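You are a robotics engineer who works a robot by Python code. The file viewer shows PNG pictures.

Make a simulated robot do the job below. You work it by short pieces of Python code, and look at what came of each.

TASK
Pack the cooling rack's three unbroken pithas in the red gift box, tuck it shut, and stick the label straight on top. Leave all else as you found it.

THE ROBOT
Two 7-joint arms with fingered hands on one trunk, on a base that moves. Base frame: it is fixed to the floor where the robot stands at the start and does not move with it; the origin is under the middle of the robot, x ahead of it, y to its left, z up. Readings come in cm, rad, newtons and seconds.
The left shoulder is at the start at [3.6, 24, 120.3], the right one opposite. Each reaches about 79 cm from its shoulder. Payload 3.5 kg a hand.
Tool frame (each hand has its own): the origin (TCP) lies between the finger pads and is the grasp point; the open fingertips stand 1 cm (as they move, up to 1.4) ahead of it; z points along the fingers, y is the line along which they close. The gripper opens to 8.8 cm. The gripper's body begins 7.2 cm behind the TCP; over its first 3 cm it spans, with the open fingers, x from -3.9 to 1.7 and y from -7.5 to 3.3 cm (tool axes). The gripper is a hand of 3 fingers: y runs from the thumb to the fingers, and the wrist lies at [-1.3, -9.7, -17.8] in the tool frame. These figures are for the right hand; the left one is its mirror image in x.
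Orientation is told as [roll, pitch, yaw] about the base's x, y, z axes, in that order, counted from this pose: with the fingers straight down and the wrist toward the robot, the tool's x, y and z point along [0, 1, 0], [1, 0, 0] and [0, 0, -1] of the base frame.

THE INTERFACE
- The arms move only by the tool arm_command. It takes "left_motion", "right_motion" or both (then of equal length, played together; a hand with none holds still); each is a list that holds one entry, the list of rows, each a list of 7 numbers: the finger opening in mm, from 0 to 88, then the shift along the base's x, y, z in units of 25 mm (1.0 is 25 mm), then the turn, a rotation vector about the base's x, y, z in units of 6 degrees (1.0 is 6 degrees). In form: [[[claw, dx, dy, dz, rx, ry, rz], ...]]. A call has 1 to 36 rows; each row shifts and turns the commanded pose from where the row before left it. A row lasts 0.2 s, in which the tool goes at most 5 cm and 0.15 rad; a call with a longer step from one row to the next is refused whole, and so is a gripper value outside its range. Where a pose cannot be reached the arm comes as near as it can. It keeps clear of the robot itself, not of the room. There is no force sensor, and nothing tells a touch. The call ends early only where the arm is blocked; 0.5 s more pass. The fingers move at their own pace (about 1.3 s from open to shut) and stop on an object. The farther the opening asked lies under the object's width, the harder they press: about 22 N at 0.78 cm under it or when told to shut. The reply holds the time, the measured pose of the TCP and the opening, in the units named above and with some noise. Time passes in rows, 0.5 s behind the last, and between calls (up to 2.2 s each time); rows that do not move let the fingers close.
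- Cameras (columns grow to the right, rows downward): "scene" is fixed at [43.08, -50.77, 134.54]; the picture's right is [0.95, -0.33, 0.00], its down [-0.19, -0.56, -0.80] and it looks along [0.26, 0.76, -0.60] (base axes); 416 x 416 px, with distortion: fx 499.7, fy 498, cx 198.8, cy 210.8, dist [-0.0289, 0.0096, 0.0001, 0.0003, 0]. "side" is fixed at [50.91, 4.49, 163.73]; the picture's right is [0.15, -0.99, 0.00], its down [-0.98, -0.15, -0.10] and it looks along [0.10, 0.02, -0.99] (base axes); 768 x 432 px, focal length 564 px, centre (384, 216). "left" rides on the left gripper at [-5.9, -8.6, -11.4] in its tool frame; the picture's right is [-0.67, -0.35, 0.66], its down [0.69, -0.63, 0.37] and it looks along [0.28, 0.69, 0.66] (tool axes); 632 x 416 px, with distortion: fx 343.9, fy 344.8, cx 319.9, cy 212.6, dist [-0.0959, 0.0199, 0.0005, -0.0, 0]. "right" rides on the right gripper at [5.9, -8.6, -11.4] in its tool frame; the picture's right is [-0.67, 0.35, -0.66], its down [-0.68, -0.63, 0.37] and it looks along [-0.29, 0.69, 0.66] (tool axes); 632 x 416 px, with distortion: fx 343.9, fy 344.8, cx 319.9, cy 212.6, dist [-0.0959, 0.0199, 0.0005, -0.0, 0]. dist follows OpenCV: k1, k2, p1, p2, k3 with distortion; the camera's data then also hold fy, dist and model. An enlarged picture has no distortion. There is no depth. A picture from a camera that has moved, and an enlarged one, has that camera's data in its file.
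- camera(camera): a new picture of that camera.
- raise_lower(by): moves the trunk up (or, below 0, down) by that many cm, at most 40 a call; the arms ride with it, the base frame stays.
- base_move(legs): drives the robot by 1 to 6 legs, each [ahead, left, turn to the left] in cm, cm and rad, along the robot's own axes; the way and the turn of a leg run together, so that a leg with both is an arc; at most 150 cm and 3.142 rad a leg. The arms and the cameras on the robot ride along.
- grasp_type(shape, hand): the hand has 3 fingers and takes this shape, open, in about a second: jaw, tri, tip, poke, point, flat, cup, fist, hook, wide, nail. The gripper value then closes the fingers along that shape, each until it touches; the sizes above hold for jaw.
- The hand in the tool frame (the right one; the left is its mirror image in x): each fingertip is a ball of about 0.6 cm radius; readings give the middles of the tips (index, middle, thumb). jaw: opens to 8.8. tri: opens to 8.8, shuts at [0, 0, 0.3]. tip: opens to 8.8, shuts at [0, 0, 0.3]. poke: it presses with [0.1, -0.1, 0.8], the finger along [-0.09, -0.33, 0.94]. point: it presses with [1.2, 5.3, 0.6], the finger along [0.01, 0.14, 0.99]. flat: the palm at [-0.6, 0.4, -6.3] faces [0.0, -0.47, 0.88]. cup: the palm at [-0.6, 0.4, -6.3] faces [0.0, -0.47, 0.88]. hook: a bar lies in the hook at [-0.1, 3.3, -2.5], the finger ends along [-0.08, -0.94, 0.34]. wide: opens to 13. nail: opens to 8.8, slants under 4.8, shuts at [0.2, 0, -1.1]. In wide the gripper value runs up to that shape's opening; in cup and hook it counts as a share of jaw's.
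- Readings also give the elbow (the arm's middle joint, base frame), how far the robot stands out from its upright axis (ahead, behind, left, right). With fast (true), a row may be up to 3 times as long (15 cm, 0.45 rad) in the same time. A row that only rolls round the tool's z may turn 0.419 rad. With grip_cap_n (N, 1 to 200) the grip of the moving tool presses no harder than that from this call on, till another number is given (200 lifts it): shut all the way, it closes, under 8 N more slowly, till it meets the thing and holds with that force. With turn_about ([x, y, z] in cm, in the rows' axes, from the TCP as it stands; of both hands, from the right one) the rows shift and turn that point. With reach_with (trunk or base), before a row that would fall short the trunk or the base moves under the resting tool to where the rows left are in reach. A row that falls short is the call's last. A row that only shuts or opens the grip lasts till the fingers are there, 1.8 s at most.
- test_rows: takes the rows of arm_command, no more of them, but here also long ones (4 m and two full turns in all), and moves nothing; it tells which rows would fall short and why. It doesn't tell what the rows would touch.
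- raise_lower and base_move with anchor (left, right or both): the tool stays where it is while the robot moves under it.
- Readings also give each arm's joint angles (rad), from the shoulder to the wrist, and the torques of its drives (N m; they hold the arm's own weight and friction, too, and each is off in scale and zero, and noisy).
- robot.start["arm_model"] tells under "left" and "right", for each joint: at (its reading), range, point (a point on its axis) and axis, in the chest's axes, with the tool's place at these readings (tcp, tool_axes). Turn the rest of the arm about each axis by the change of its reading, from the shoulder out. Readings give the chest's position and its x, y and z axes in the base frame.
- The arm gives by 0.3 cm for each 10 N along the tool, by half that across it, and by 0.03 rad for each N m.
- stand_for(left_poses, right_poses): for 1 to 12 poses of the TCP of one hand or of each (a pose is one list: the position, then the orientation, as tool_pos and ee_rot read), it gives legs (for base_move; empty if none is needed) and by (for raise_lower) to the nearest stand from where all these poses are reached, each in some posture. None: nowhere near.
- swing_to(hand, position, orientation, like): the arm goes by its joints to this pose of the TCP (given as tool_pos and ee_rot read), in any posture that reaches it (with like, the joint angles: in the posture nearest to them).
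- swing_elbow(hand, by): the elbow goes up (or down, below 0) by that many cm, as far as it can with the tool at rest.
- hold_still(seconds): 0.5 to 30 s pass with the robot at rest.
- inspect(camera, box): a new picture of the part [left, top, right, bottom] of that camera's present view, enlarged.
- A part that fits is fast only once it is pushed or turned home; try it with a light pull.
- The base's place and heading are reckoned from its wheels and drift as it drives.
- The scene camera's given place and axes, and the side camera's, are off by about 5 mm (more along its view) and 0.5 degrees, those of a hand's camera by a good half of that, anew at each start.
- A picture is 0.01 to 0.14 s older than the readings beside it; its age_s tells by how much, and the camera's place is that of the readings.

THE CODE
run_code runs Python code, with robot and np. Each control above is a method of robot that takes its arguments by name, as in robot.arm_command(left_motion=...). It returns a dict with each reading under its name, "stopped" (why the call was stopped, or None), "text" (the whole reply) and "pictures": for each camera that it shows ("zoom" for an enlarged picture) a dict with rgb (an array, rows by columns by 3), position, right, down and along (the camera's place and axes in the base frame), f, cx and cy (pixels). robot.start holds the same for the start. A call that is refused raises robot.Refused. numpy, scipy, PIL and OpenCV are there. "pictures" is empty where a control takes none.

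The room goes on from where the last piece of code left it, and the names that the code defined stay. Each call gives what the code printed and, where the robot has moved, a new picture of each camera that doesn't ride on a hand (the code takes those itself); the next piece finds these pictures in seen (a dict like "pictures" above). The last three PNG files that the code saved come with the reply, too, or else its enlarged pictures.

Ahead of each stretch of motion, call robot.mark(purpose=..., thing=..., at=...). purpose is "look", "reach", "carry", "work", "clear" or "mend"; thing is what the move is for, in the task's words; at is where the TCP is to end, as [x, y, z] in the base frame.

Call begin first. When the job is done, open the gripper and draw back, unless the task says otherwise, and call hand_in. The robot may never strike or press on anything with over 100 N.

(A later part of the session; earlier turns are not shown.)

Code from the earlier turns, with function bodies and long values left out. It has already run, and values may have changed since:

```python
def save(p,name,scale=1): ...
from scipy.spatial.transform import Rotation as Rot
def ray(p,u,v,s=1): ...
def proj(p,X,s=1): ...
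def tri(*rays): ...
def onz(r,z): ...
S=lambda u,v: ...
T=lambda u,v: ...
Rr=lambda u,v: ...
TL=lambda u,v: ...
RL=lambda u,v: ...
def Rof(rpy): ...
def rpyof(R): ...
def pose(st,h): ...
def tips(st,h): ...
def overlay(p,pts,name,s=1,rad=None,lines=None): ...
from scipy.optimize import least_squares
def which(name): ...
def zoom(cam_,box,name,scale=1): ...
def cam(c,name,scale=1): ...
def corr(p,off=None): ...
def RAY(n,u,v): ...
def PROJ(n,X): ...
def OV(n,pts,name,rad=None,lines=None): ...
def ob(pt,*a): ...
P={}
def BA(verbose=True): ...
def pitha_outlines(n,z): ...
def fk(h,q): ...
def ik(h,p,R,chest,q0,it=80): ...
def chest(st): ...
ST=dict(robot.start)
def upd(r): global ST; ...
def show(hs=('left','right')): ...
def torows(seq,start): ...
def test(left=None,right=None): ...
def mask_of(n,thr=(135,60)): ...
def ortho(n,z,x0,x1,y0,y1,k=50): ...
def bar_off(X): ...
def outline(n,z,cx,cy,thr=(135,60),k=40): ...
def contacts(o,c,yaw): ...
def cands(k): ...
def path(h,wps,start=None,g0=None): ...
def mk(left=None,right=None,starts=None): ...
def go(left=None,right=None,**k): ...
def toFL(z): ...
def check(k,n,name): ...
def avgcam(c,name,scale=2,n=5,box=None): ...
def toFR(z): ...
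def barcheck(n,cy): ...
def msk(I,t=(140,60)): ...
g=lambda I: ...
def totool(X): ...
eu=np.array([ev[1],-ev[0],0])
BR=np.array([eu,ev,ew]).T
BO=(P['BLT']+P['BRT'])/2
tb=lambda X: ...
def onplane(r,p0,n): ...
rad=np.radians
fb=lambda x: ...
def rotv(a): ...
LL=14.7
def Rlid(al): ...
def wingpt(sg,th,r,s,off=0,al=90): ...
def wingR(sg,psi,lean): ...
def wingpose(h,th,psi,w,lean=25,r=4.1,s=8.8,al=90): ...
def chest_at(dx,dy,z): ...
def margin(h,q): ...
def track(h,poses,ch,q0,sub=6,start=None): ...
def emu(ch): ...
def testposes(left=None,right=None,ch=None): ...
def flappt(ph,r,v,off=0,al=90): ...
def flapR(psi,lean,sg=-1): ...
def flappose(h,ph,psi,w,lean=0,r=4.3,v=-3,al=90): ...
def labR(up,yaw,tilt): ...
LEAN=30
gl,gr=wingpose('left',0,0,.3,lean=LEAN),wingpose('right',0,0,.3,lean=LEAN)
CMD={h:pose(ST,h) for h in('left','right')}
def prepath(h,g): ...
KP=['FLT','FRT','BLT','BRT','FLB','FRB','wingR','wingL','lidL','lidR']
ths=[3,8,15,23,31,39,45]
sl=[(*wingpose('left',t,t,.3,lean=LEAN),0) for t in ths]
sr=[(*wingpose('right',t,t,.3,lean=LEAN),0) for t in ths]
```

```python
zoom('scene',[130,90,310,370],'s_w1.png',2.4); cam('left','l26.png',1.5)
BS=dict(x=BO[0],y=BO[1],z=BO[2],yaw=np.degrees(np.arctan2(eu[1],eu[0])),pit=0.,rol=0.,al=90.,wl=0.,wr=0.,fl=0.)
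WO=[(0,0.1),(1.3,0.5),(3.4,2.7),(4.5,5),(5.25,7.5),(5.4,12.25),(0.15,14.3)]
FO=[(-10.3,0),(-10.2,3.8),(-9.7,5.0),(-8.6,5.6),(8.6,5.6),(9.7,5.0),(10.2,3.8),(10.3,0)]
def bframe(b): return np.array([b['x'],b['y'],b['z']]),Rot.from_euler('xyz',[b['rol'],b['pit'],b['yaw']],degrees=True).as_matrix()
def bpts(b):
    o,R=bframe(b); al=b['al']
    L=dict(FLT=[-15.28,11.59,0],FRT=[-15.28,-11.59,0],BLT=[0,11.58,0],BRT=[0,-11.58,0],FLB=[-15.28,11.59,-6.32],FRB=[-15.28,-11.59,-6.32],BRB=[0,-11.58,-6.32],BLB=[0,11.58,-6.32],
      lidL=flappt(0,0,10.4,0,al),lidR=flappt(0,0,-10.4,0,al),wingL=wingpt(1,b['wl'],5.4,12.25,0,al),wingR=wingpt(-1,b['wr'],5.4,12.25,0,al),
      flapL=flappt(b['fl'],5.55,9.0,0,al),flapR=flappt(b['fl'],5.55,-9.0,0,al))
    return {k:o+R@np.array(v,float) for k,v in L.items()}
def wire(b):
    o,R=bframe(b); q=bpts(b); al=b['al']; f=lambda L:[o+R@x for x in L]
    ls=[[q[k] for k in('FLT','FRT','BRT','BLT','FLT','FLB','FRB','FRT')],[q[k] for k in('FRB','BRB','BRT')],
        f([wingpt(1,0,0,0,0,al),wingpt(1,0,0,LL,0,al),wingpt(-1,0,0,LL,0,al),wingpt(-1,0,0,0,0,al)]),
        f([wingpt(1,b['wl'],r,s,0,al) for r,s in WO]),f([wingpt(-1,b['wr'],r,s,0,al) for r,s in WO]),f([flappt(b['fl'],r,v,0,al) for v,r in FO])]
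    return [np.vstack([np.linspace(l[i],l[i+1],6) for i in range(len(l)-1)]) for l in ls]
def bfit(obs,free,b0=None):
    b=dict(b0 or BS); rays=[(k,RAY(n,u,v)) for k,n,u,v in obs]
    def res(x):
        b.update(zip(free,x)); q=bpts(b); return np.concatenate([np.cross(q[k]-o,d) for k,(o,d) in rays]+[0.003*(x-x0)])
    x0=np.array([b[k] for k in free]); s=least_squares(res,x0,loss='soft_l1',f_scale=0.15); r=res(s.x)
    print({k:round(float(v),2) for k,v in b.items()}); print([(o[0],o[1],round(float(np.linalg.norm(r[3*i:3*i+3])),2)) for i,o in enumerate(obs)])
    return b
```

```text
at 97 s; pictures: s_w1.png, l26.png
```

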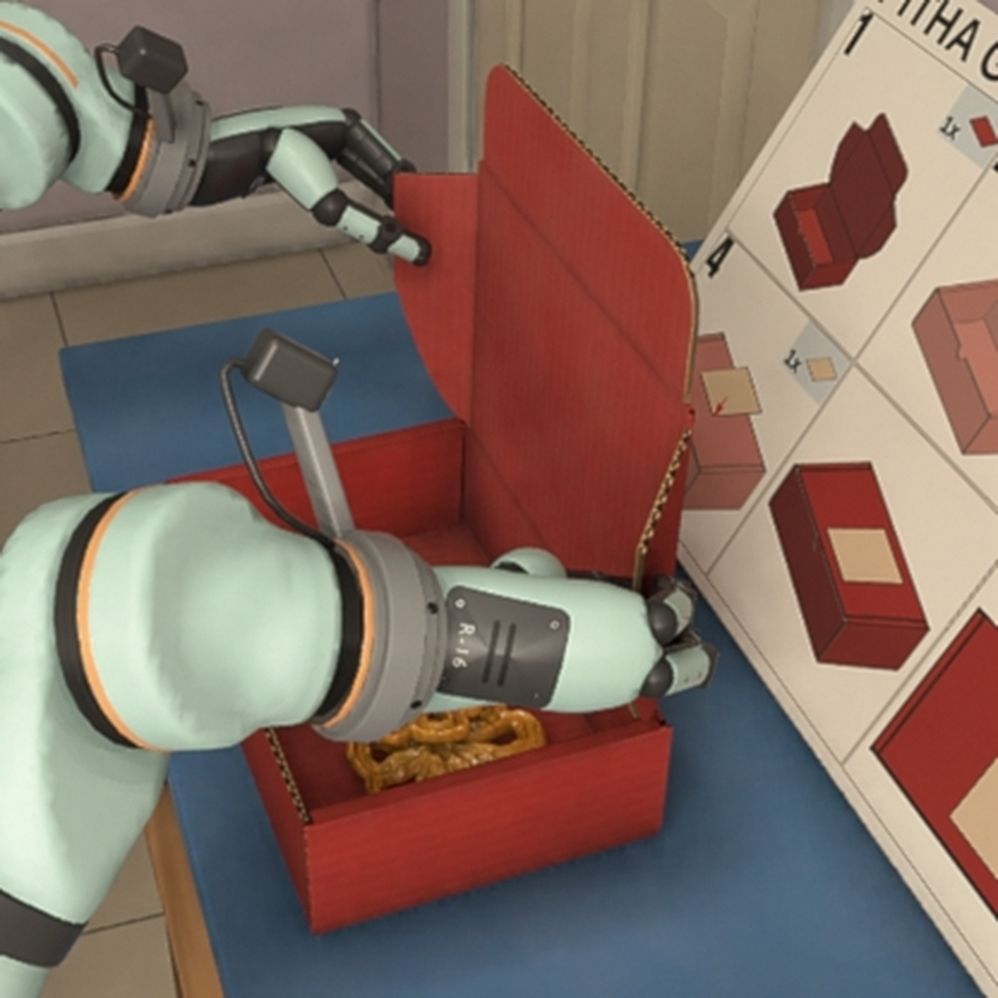

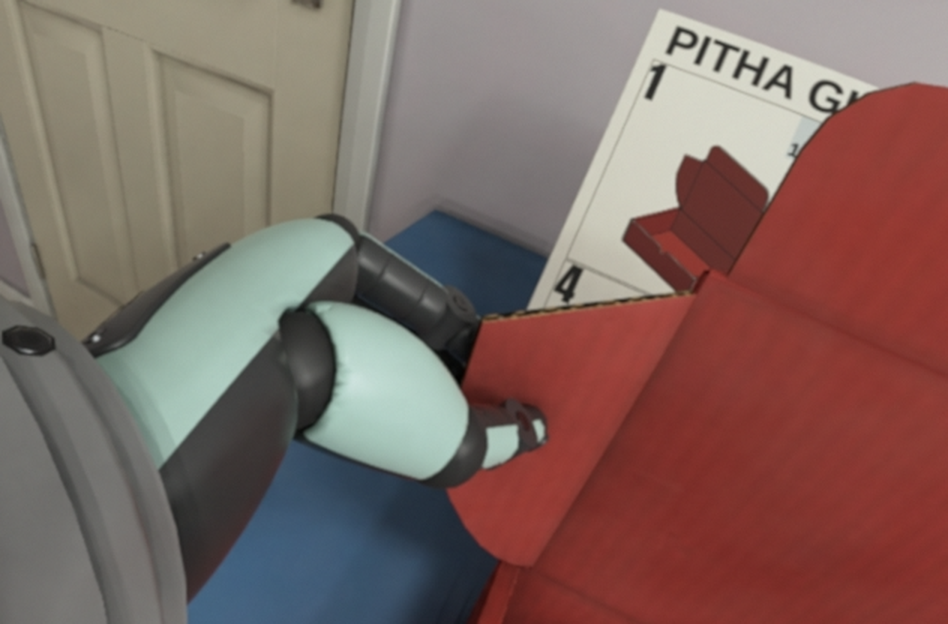

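```python
obs=[('FLT','t_w1.png',296,590),('FRT','t_w1.png',804,665),('lidL','t_w1.png',334,175),('lidR','t_w1.png',872,254),('wingL','t_w1.png',216,236),('wingR','t_w1.png',961,366),('BLT','t_w1.png',349,277),
('FLT','s_w1.png',167,481),('FRT','s_w1.png',307,826),('BRT','s_w1.png',673,728),('BLT','s_w1.png',463,420),('FRB','s_w1.png',313,935),('lidL','s_w1.png',481,160),('lidR','s_w1.png',693,410),('wingL','s_w1.png',396,174),('wingR','s_w1.png',640,552),('flapL','s_w1.png',501,65),
('lidR','r26.png',264,257),('wingR','r26.png',470,326),('lidL','l26.png',708,270),('wingL','l26.png',482,318)]
BS=bfit(obs,['x','y','z','yaw','pit','rol','al','wl','wr','fl'])
OV('t_w1.png',None,'o1.png',lines=wire(BS))
def setframe(b):
    global BO,BR
    BO,BR=bframe(dict(b,pit=0,rol=0))
setframe(BS)
def inwing(h):
    sg=1 if h=='left' else -1; th=BS['wl' if sg>0 else 'wr']; al=BS['al']
    o=wingpt(sg,th,0,0,0,al); M=np.array([wingpt(sg,th,1,0,0,al)-o,wingpt(sg,th,0,1,0,al)-o,wingpt(sg,th,0,0,1,al)-o]).T
    return (tb(tips(ST,h))-o)@M
print(inwing('left'),inwing('right'))
```

```text
{'x': 68.1, 'y': 6.5, 'z': 82.69, 'yaw': 0.96, 'pit': -0.66, 'rol': 0.25, 'al': 92.56, 'wl': 25.66, 'wr': 41.43, 'fl': -0.87}
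[('FLT', 't_w1.png', 0.37), ('FRT', 't_w1.png', 0.23), ('lidL', 't_w1.png', 0.14), ('lidR', 't_w1.png', 0.22), ('wingL', 't_w1.png', 0.05), ('wingR', 't_w1.png', 0.35), ('BLT', 't_w1.png', 0.48), ('FLT', 's_w1.png', 0.03), ('FRT', 's_w1.png', 0.09), ('BRT', 's_w1.png', 0.38), ('BLT', 's_w1.png', 0.27), ('FRB', 's_w1.png', 0.12), ('lidL', 's_w1.png', 0.16), ('lidR', 's_w1.png', 0.17), ('wingL', 's_w1.png', 0.08), ('wingR', 's_w1.png', 0.08), ('flapL', 's_w1.png', 0.17), ('lidR', 'r26.png', 0.1), ('wingR', 'r26.png', 0.11), ('lidL', 'l26.png', 0.37), ('wingL', 'l26.png', 0.18)]
[[ 3.22  9.46  0.85]
 [ 3.98  8.21  0.84]
 [ 3.35  9.06 -0.45]] [[ 3.71  9.34  0.54]
 [ 4.49  8.05  0.68]
 [ 4.14  8.96 -0.53]]
at 97 s; pictures: o1.png
```

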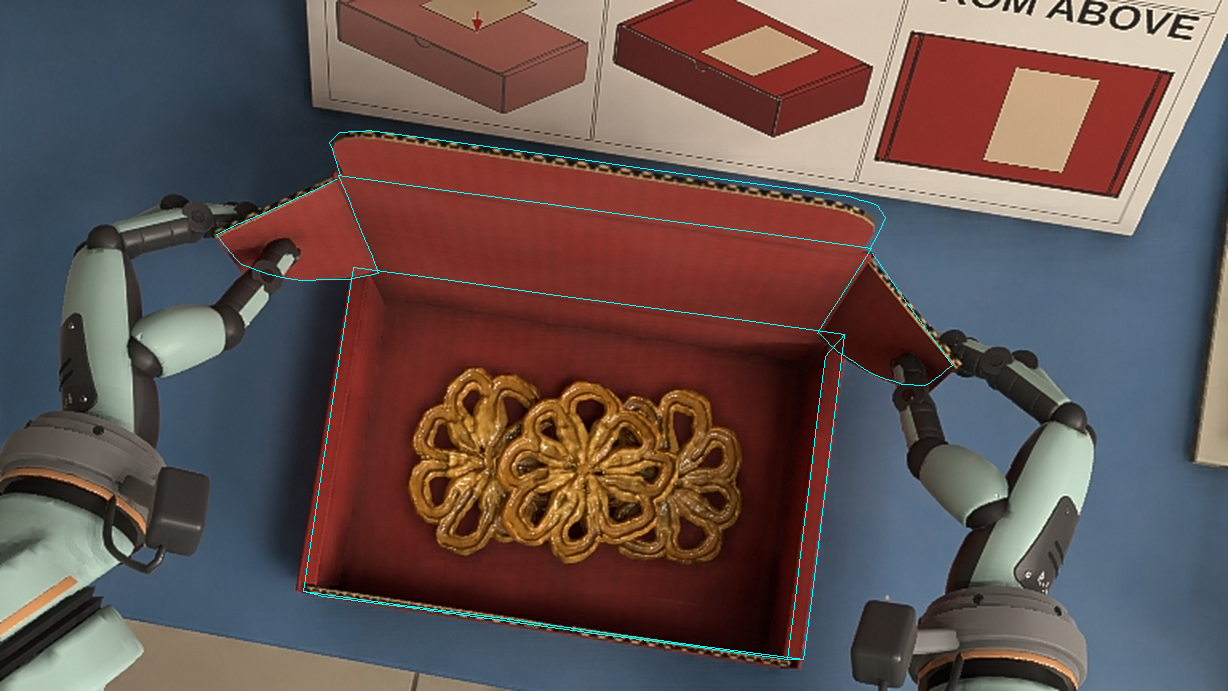

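```python
B0=dict(BS,x=(P['BLT'][0]+P['BRT'][0])/2,y=(P['BLT'][1]+P['BRT'][1])/2,z=82.65,yaw=np.degrees(np.arctan2(eu[1],eu[0])),pit=0,rol=0,al=90)
setframe(B0)
ths=[47,51,56,61,66,69,70]
sl=[(*wingpose('left',t,t,.3,lean=LEAN),0) for t in ths]; sr=[(*wingpose('right',t,t,.3,lean=LEAN),0) for t in ths]
rest=[(80,66,1.4),(92,60,2.2),(110,54,2.4),(130,48,2.4)]
t=robot.test_rows(**mk(sl+[(*wingpose('left',*a,lean=LEAN),20) for a in rest],sr+[(*wingpose('right',*a,lean=LEAN),20) for a in rest]))['text']; print(t)
if 'every row' in t:
    go(sl,sr,grip_cap_n=14)
    zoom('side',[230,60,550,280],'t_w2.png',1.6); zoom('scene',[130,90,310,370],'s_w2.png',2)
```

```text
every row is in reach
left fingertips at the last pose, as now bent (base frame): [[65.4, 13.5, 92.0], [64.9, 14.2, 90.7], [64.3, 13.1, 91.6]]
right fingertips at the last pose, as now bent (base frame): [[65.0, -0.4, 92.0], [64.5, -0.9, 90.8], [64.0, 0.2, 91.7]]
left err [-0.07  0.16  0.12] [-0.02 -0.35 -0.21]
right err [-0.13 -0.16  0.13] [ 0.05 -0.15 -0.3 ]
left [65.7, 18.64, 91.89] [-1.053, -0.002, 1.19] w 0.0 q [ 0.58  0.04 -0.31  1.88 -0.14 -1.62  2.43] elb [25.74, 28.41, 84.88] tips [[-0.63, 0.33, 0.29], [0.91, 0.57, 0.37], [-0.12, -0.6, 0.22]]
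right [64.98, -5.28, 91.9] [1.05, 0.0, -1.255] w 0.0 q [ 0.61  0.03 -0.38  1.85 -0.17 -1.73  2.56] elb [26.16, -15.96, 85.45] tips [[0.46, 0.5, 0.25], [-0.9, 0.44, 0.3], [0.04, -0.56, 0.23]]
t 98.8 stopped None chest [7.42, 5.97, 112.1] [0.9849, -0.0002, -0.1734] base [4.71, 6.11, 0.001]
at 99 s; pictures: scene, side, t_w2.png, s_w2.png
```

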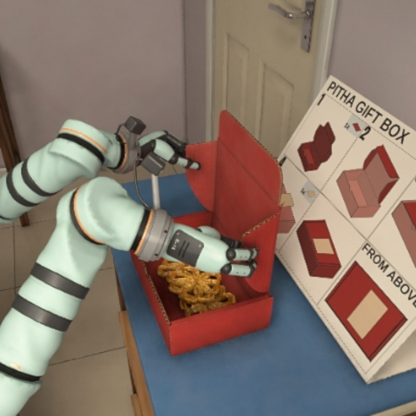

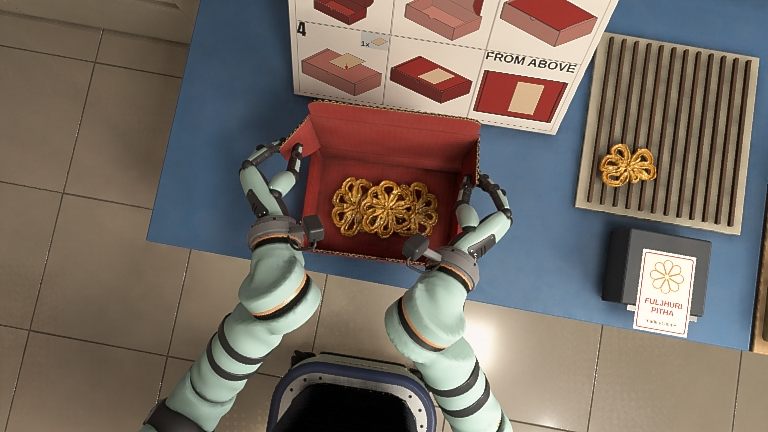

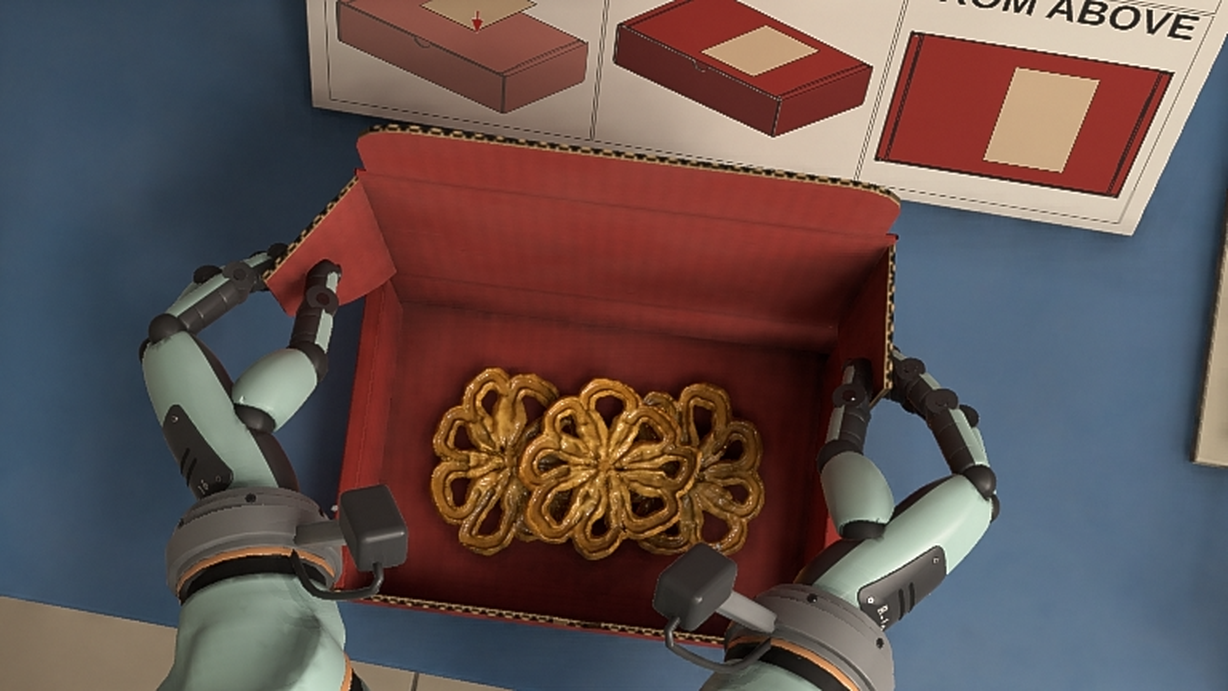

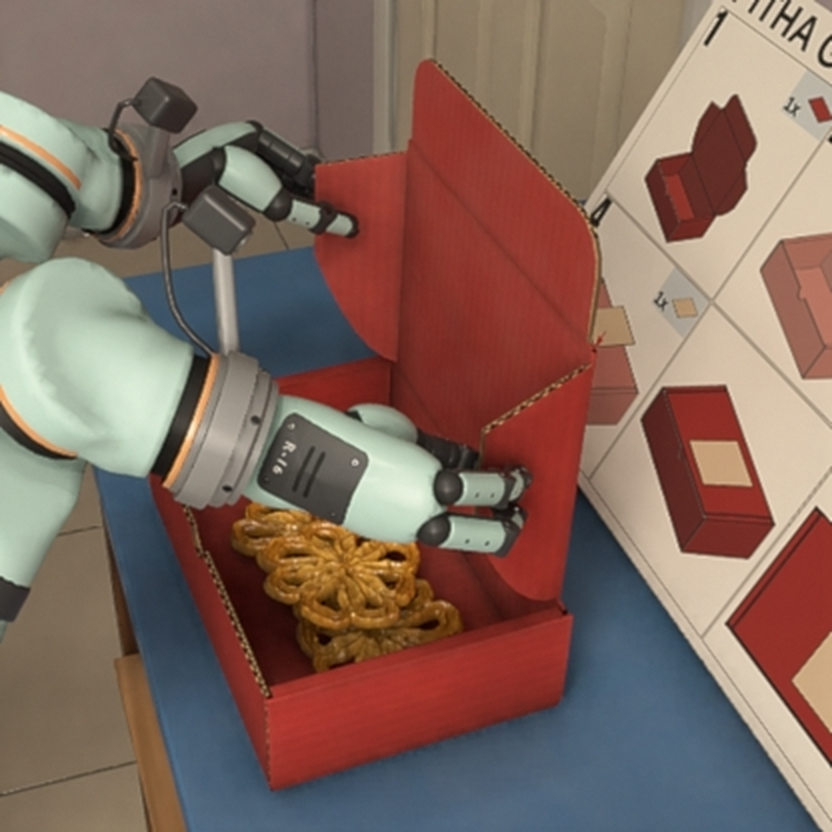

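```python
obs=[('lidL','t_w2.png',357,171),('lidR','t_w2.png',898,236),('wingL','t_w2.png',264,282),('wingR','t_w2.png',887,392),('FLT','t_w2.png',328,593),
('FRT','s_w2.png',267,699),('BRT','s_w2.png',572,616),('BLT','s_w2.png',390,358),('FRB','s_w2.png',273,791),('BRB','s_w2.png',563,703),('lidL','s_w2.png',410,140),('lidR','s_w2.png',597,348),('wingL','s_w2.png',316,166),('wingR','s_w2.png',483,430),('flapL','s_w2.png',429,60)]
BS=bfit(obs,['x','y','z','yaw','pit','rol','al','wl','wr','fl'])
OV('t_w2.png',None,'o1.png',lines=wire(BS)); OV('s_w2.png',None,'o2.png',lines=wire(BS))
setframe(BS); print(inwing('left'),inwing('right'))
cam('left','l27.png',1.5)
```

```text
{'x': 68.33, 'y': 5.52, 'z': 82.67, 'yaw': 1.72, 'pit': 0.25, 'rol': -0.44, 'al': 92.28, 'wl': 48.85, 'wr': 82.32, 'fl': -1.26}
[('lidL', 't_w2.png', 0.13), ('lidR', 't_w2.png', 0.11), ('wingL', 't_w2.png', 0.07), ('wingR', 't_w2.png', 0.17), ('FLT', 't_w2.png', 0.07), ('FRT', 's_w2.png', 0.1), ('BRT', 's_w2.png', 0.15), ('BLT', 's_w2.png', 0.12), ('FRB', 's_w2.png', 0.05), ('BRB', 's_w2.png', 0.17), ('lidL', 's_w2.png', 0.24), ('lidR', 's_w2.png', 0.16), ('wingL', 's_w2.png', 0.07), ('wingR', 's_w2.png', 0.13), ('flapL', 's_w2.png', 0.11)]
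[[3.32 9.56 0.98]
 [4.01 8.16 1.04]
 [3.32 9.12 0.01]] [[ 3.43  9.38  0.24]
 [ 4.01  8.15  0.28]
 [ 3.8   9.01 -0.77]]
at 99 s; pictures: o1.png, o2.png, l27.png
```

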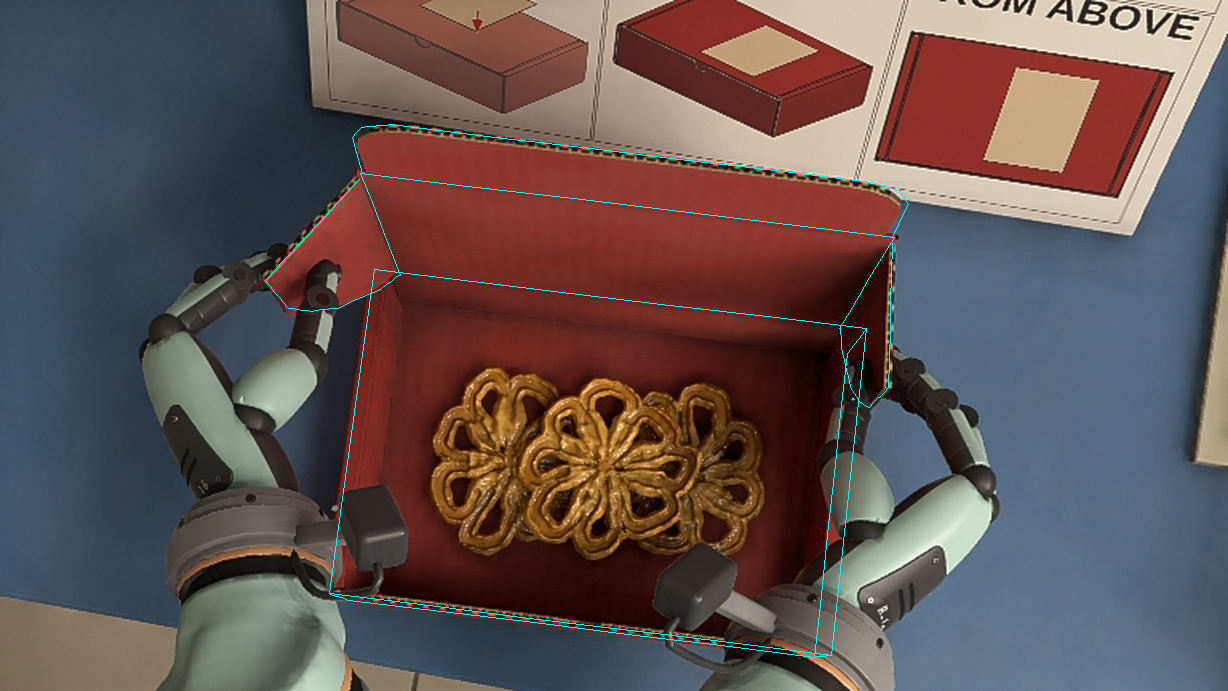

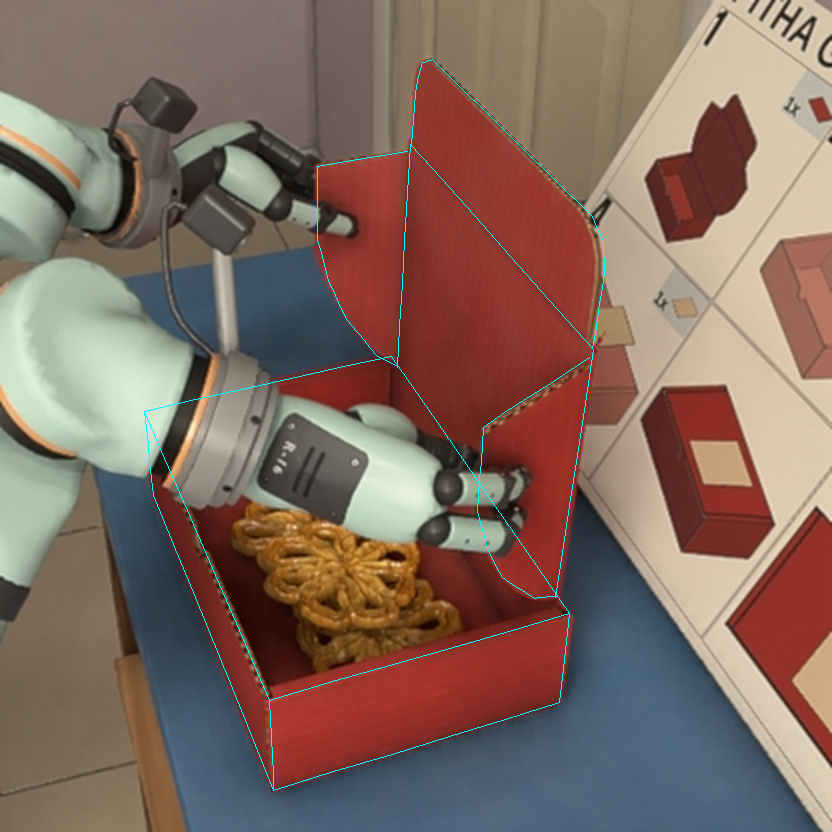

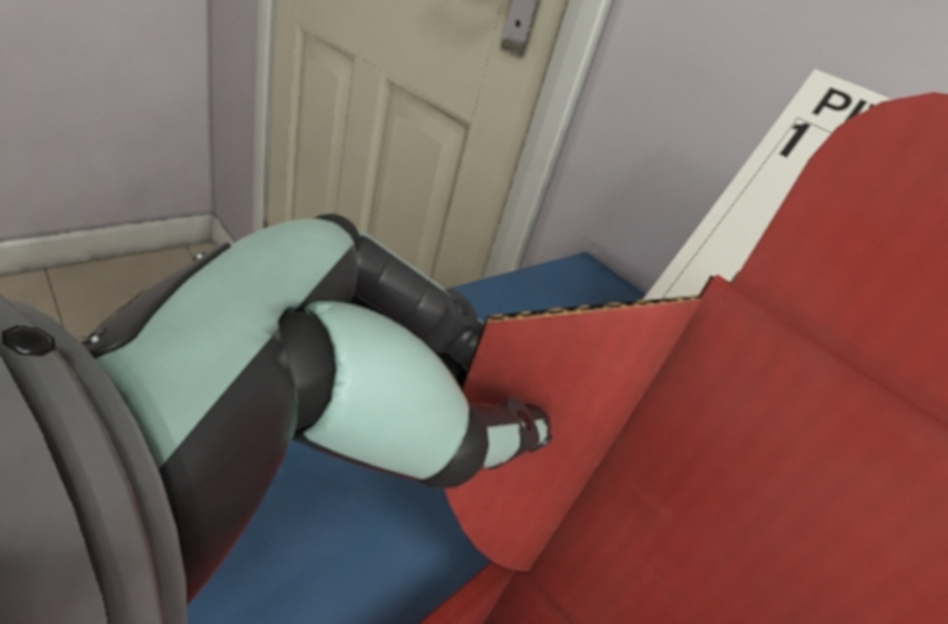

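```python
def wp_(sg,th,r,s=9.0,off=0): return fb(wingpt(sg,th,r,s,off,BS['al']))
def conv(h,th0,th1,dpsi,r,n):
    sg=1 if h=='left' else -1; p0,R0_=CMD[h]; out=[]
    piv=p0+0.3*R0_[:,2]
    for k in range(1,n+1):
        s=k/n; s=0.5*s+0.5*(3*s*s-2*s**3); R=rotv([0,0,sg*rad(dpsi*s)])@R0_
        out.append((piv+wp_(sg,th0+(th1-th0)*s,r)-wp_(sg,th0,r)-0.3*R[:,2],R,0))
    return out
sl,sr=conv('left',49,90,0,3.6,6),conv('right',82,90,-6,3.8,6)
test(sl,sr); go(sl,sr)
zoom('side',[230,60,550,280],'t_w3.png',1.6); zoom('scene',[130,90,310,370],'s_w3.png',2)
```

```text
left_motion 6 max step 0.52 max turn 0.0
right_motion 6 max step 0.1 max turn 0.021
every row is in reach
left fingertips at the last pose, as now bent (base frame): [[65.5, 16.1, 92.1], [65.0, 16.5, 90.8], [64.9, 15.4, 91.8]]
right fingertips at the last pose, as now bent (base frame): [[65.7, -4.9, 92.0], [65.0, -5.1, 90.8], [65.0, -4.0, 91.7]]
left err [-0.28  0.12  0.04] [ 0.06 -0.32  0.13]
right err [-0.09 -0.38 -0.  ] [ 0.08 -0.33 -0.86]
left [64.68, 16.21, 91.85] [-1.052, -0.003, 1.196] w 0.0 q [ 0.58 -0.01 -0.36  1.87 -0.2  -1.65  2.46] elb [25.89, 26.87, 85.06] tips [[-0.62, 0.41, 0.41], [0.92, 0.23, 0.14], [-0.27, -0.66, 0.2]]
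right [64.97, -5.0, 91.77] [1.053, -0.001, -1.16] w 0.09 q [ 0.59  0.08 -0.38  1.89 -0.1  -1.67  2.49] elb [26.14, -17.61, 85.01] tips [[0.46, 0.5, 0.25], [-0.77, 0.38, 0.14], [0.1, -0.73, 0.24]]
t 100.4 stopped None chest [7.4, 5.95, 112.14] [0.985, -0.0001, -0.1728] base [4.71, 6.11, 0.001]
at 100 s; pictures: scene, side, t_w3.png, s_w3.png
```

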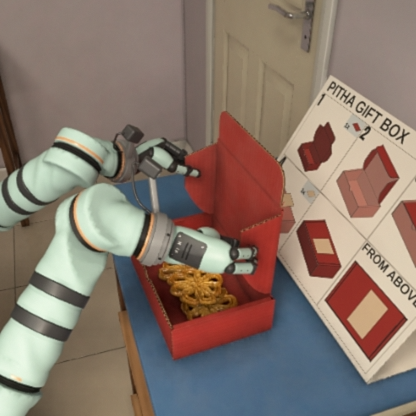

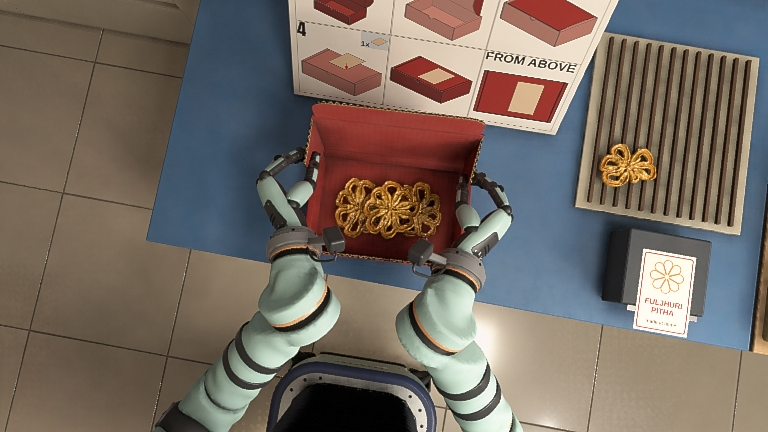

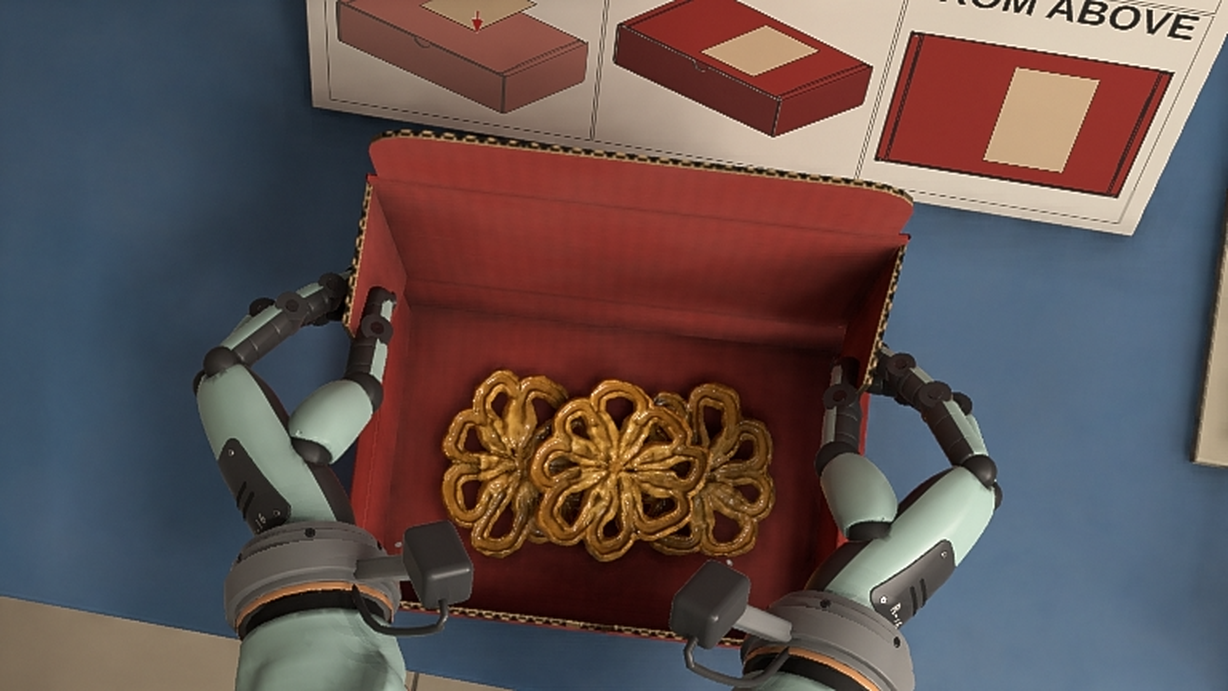

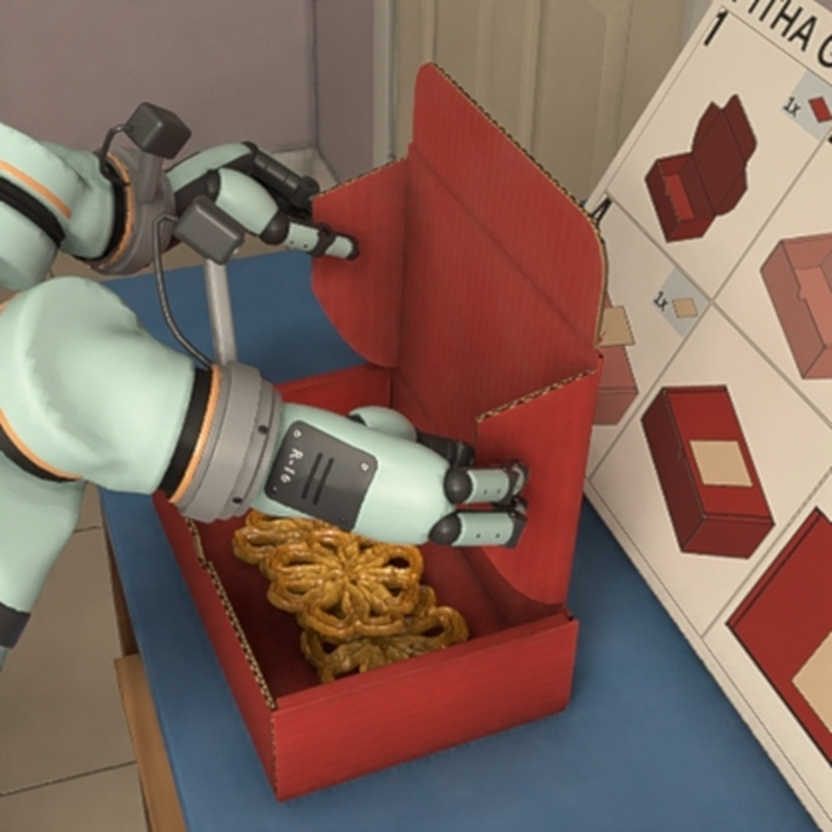

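```python
obs=[('lidL','t_w3.png',370,176),('lidR','t_w3.png',909,236),('wingL','t_w3.png',346,323),('wingR','t_w3.png',867,390),
('FRT','s_w3.png',273,713),('BRT','s_w3.png',579,623),('BLT','s_w3.png',388,367),('FRB','s_w3.png',280,802),('BRB','s_w3.png',569,708),('lidL','s_w3.png',411,145),('lidR','s_w3.png',602,354),('wingL','s_w3.png',313,199),('wingR','s_w3.png',477,419),('flapL','s_w3.png',429,64)]
BS=bfit(obs,['x','y','yaw','al','wl','wr','fl'],dict(BS,z=82.65,pit=0,rol=0))
setframe(BS); print(inwing('left'),inwing('right'))
def over(h):
    sg=1 if h=='left' else -1; th0=BS['wl' if sg>0 else 'wr']; p0,R0_=CMD[h]
    ft=lambda w:np.array([0.2*sg,0.5+w/2,0.3]); f0=p0+R0_@ft(0); out=[]
    dps=-20 if sg>0 else -16
    for s,w in[(0.04,0.8),(0.12,1.7),(0.25,2.4),(0.42,2.6),(0.6,2.6),(0.77,2.6),(0.92,2.6),(1,2.6)]:
        R=rotv([0,0,sg*rad(dps*s)])@R0_; th=th0+(127-th0)*s
        f=f0+wp_(sg,th,3.85,9,0.6)-wp_(sg,th0,3.85,9,0.6)
        out.append((f-R@ft(w),R,w*10))
    return out
sl,sr=over('left'),over('right'); t=robot.test_rows(**mk(sl,sr))['text']; print(t)
if 'every row' in t:
    go(sl,sr)
    zoom('side',[230,60,550,280],'t_w4.png',1.6); zoom('scene',[130,90,310,370],'s_w4.png',2)
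```

```text
{'x': 68.28, 'y': 5.08, 'z': 82.65, 'yaw': 2.5, 'pit': 0.0, 'rol': 0.0, 'al': 92.72, 'wl': 82.61, 'wr': 96.9, 'fl': 0.1}
[('lidL', 't_w3.png', 0.14), ('lidR', 't_w3.png', 0.02), ('wingL', 't_w3.png', 0.14), ('wingR', 't_w3.png', 0.27), ('FRT', 's_w3.png', 0.12), ('BRT', 's_w3.png', 0.2), ('BLT', 's_w3.png', 0.44), ('FRB', 's_w3.png', 0.03), ('BRB', 's_w3.png', 0.2), ('lidL', 's_w3.png', 0.18), ('lidR', 's_w3.png', 0.16), ('wingL', 's_w3.png', 0.09), ('wingR', 's_w3.png', 0.07), ('flapL', 's_w3.png', 0.11)]
[[ 2.78  9.42  0.68]
 [ 3.73  8.17  0.8 ]
 [ 3.42  9.18 -0.24]] [[ 3.47  9.24  0.3 ]
 [ 4.1   8.2   0.52]
 [ 4.19  8.9  -0.7 ]]
every row is in reach
left fingertips at the last pose, as now bent (base frame): [[65.1, 12.2, 92.1], [64.3, 12.6, 90.9], [64.1, 11.6, 91.9]]
right fingertips at the last pose, as now bent (base frame): [[65.2, -1.8, 92.0], [64.6, -2.2, 91.0], [64.2, -1.1, 91.7]]
left err [-0.16 -0.03 -0.22] [ 0.13 -0.02  0.08]
right err [-0.25 -0.   -0.03] [-0.04  0.05 -0.13]
left [64.25, 12.32, 91.57] [-1.046, -0.002, 0.846] w 2.7 q [ 0.61  0.21 -0.46  1.93  0.13 -1.5   2.34] elb [27.22, 33.09, 85.83] tips [[-0.5, 1.91, 0.32], [0.9, 1.99, 0.32], [0.04, -1.95, 0.22]]
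right [64.25, -1.76, 91.72] [1.046, 0.0, -0.868] w 2.74 q [ 0.6   0.24 -0.44  1.95  0.15 -1.51  2.36] elb [27.01, -21.8, 85.84] tips [[0.63, 1.91, 0.24], [-0.95, 1.93, 0.27], [-0.02, -1.96, 0.2]]
t 102.4 stopped None chest [7.41, 5.96, 112.18] [0.985, -0.0001, -0.1726] base [4.71, 6.11, 0.001]
at 102 s; pictures: scene, side, t_w4.png, s_w4.png
```

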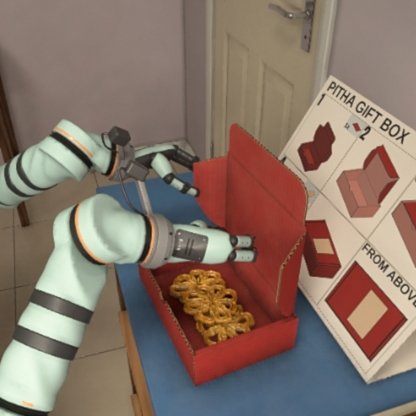

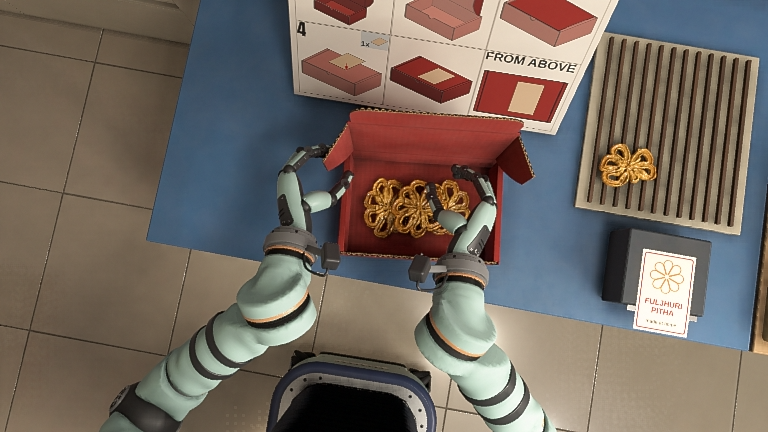

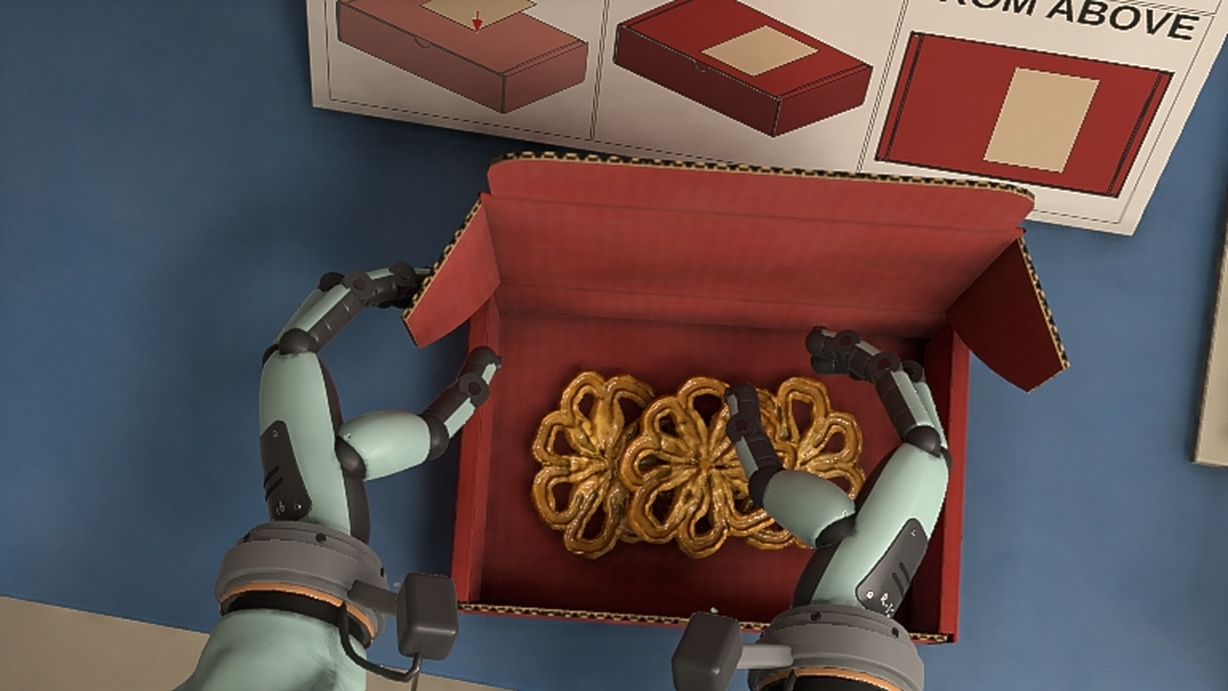

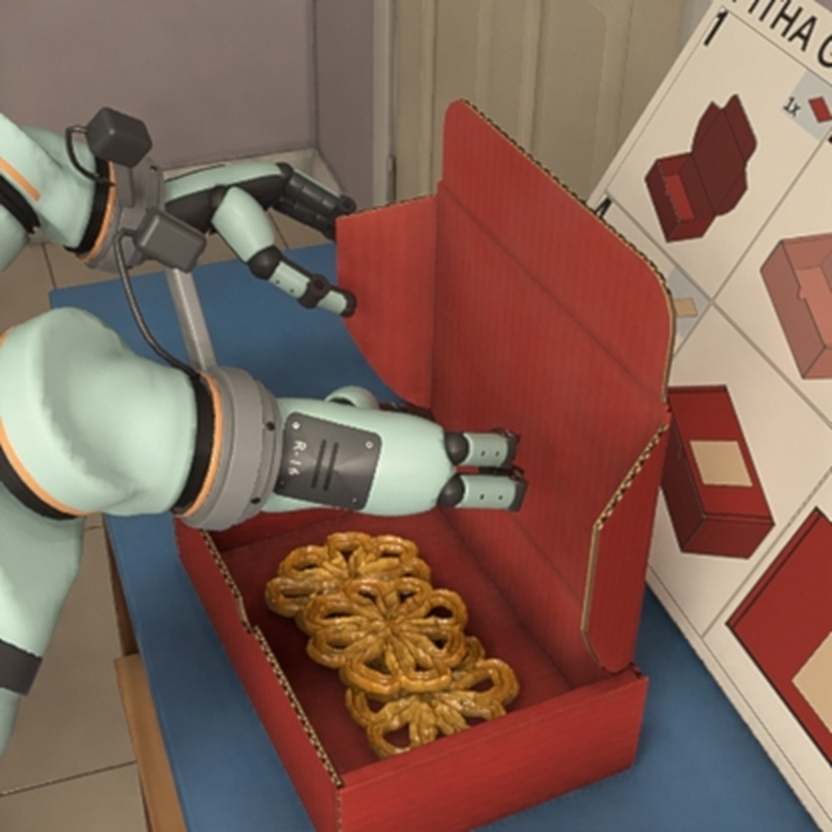

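```python
obs=[('lidL','t_w4.png',483,194),('lidR','t_w4.png',1026,230),('wingL','t_w4.png',404,318),('wingR','t_w4.png',1067,363),('FRT','t_w4.png',957,640),('FLT','t_w4.png',451,608),
('FRT','s_w4.png',340,789),('BRT','s_w4.png',649,678),('BRB','s_w4.png',637,763),('lidL','s_w4.png',439,182),('lidR','s_w4.png',670,407),('wingL','s_w4.png',337,218),('wingR','s_w4.png',596,527),('flapL','s_w4.png',459,100)]
BS=bfit(obs,['x','y','yaw','al','wl','wr','fl'])
setframe(BS); print(inwing('left'),inwing('right'))
OV('t_w4.png',None,'o1.png',lines=wire(BS))
cam('left','l28.png',1.5); cam('right','r28.png',1.5)
# card plane
cp=np.array([P[k] for k in('c1','c2','c3','c4')]); print(cp)
print('card top L',tri(RAY('r25.png',160,88),RAY('l25.png',414,-8),RAY('l26.png',660,9),RAY('s0',331,76)))
print('card top R',tri(RAY('l25.png',848,104),RAY('r0.png',831,62)))
print('card bottom R',tri(RAY('r25.png',719,519),RAY('t0',556,134),RAY('s0',367,383)))
```

```text
{'x': 69.25, 'y': 0.79, 'z': 82.65, 'yaw': 5.19, 'pit': 0.0, 'rol': 0.0, 'al': 90.7, 'wl': 55.88, 'wr': 61.28, 'fl': -0.15}
[('lidL', 't_w4.png', 0.09), ('lidR', 't_w4.png', 0.14), ('wingL', 't_w4.png', 0.03), ('wingR', 't_w4.png', 0.12), ('FRT', 't_w4.png', 0.11), ('FLT', 't_w4.png', 0.11), ('FRT', 's_w4.png', 0.15), ('BRT', 's_w4.png', 0.17), ('BRB', 's_w4.png', 0.3), ('lidL', 's_w4.png', 0.19), ('lidR', 's_w4.png', 0.14), ('wingL', 's_w4.png', 0.06), ('wingR', 's_w4.png', 0.13), ('flapL', 's_w4.png', 0.13)]
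[[ 3.21  9.17  0.85]
 [ 3.87  7.95  1.1 ]
 [ 4.4   8.71 -2.83]] [[ -0.13   9.45  -7.91]
 [  0.61   8.06  -7.8 ]
 [  0.65   8.88 -11.71]]
[[ 81.79 -15.19  84.1 ]
 [ 78.51 -14.97  79.53]
 [ 78.55 -11.02  79.59]
 [ 81.61 -11.1   84.41]]
card top L (array([ 92.2 ,  22.52, 102.37]), [0.14, 0.28, 0.43, 0.05])
card top R (array([ 92.26, -19.66, 102.65]), [0.35, 0.35])
card bottom R (array([ 76.89, -19.54,  76.58]), [0.16, 0.19, 0.06])
at 102 s; pictures: o1.png, l28.png, r28.png
```

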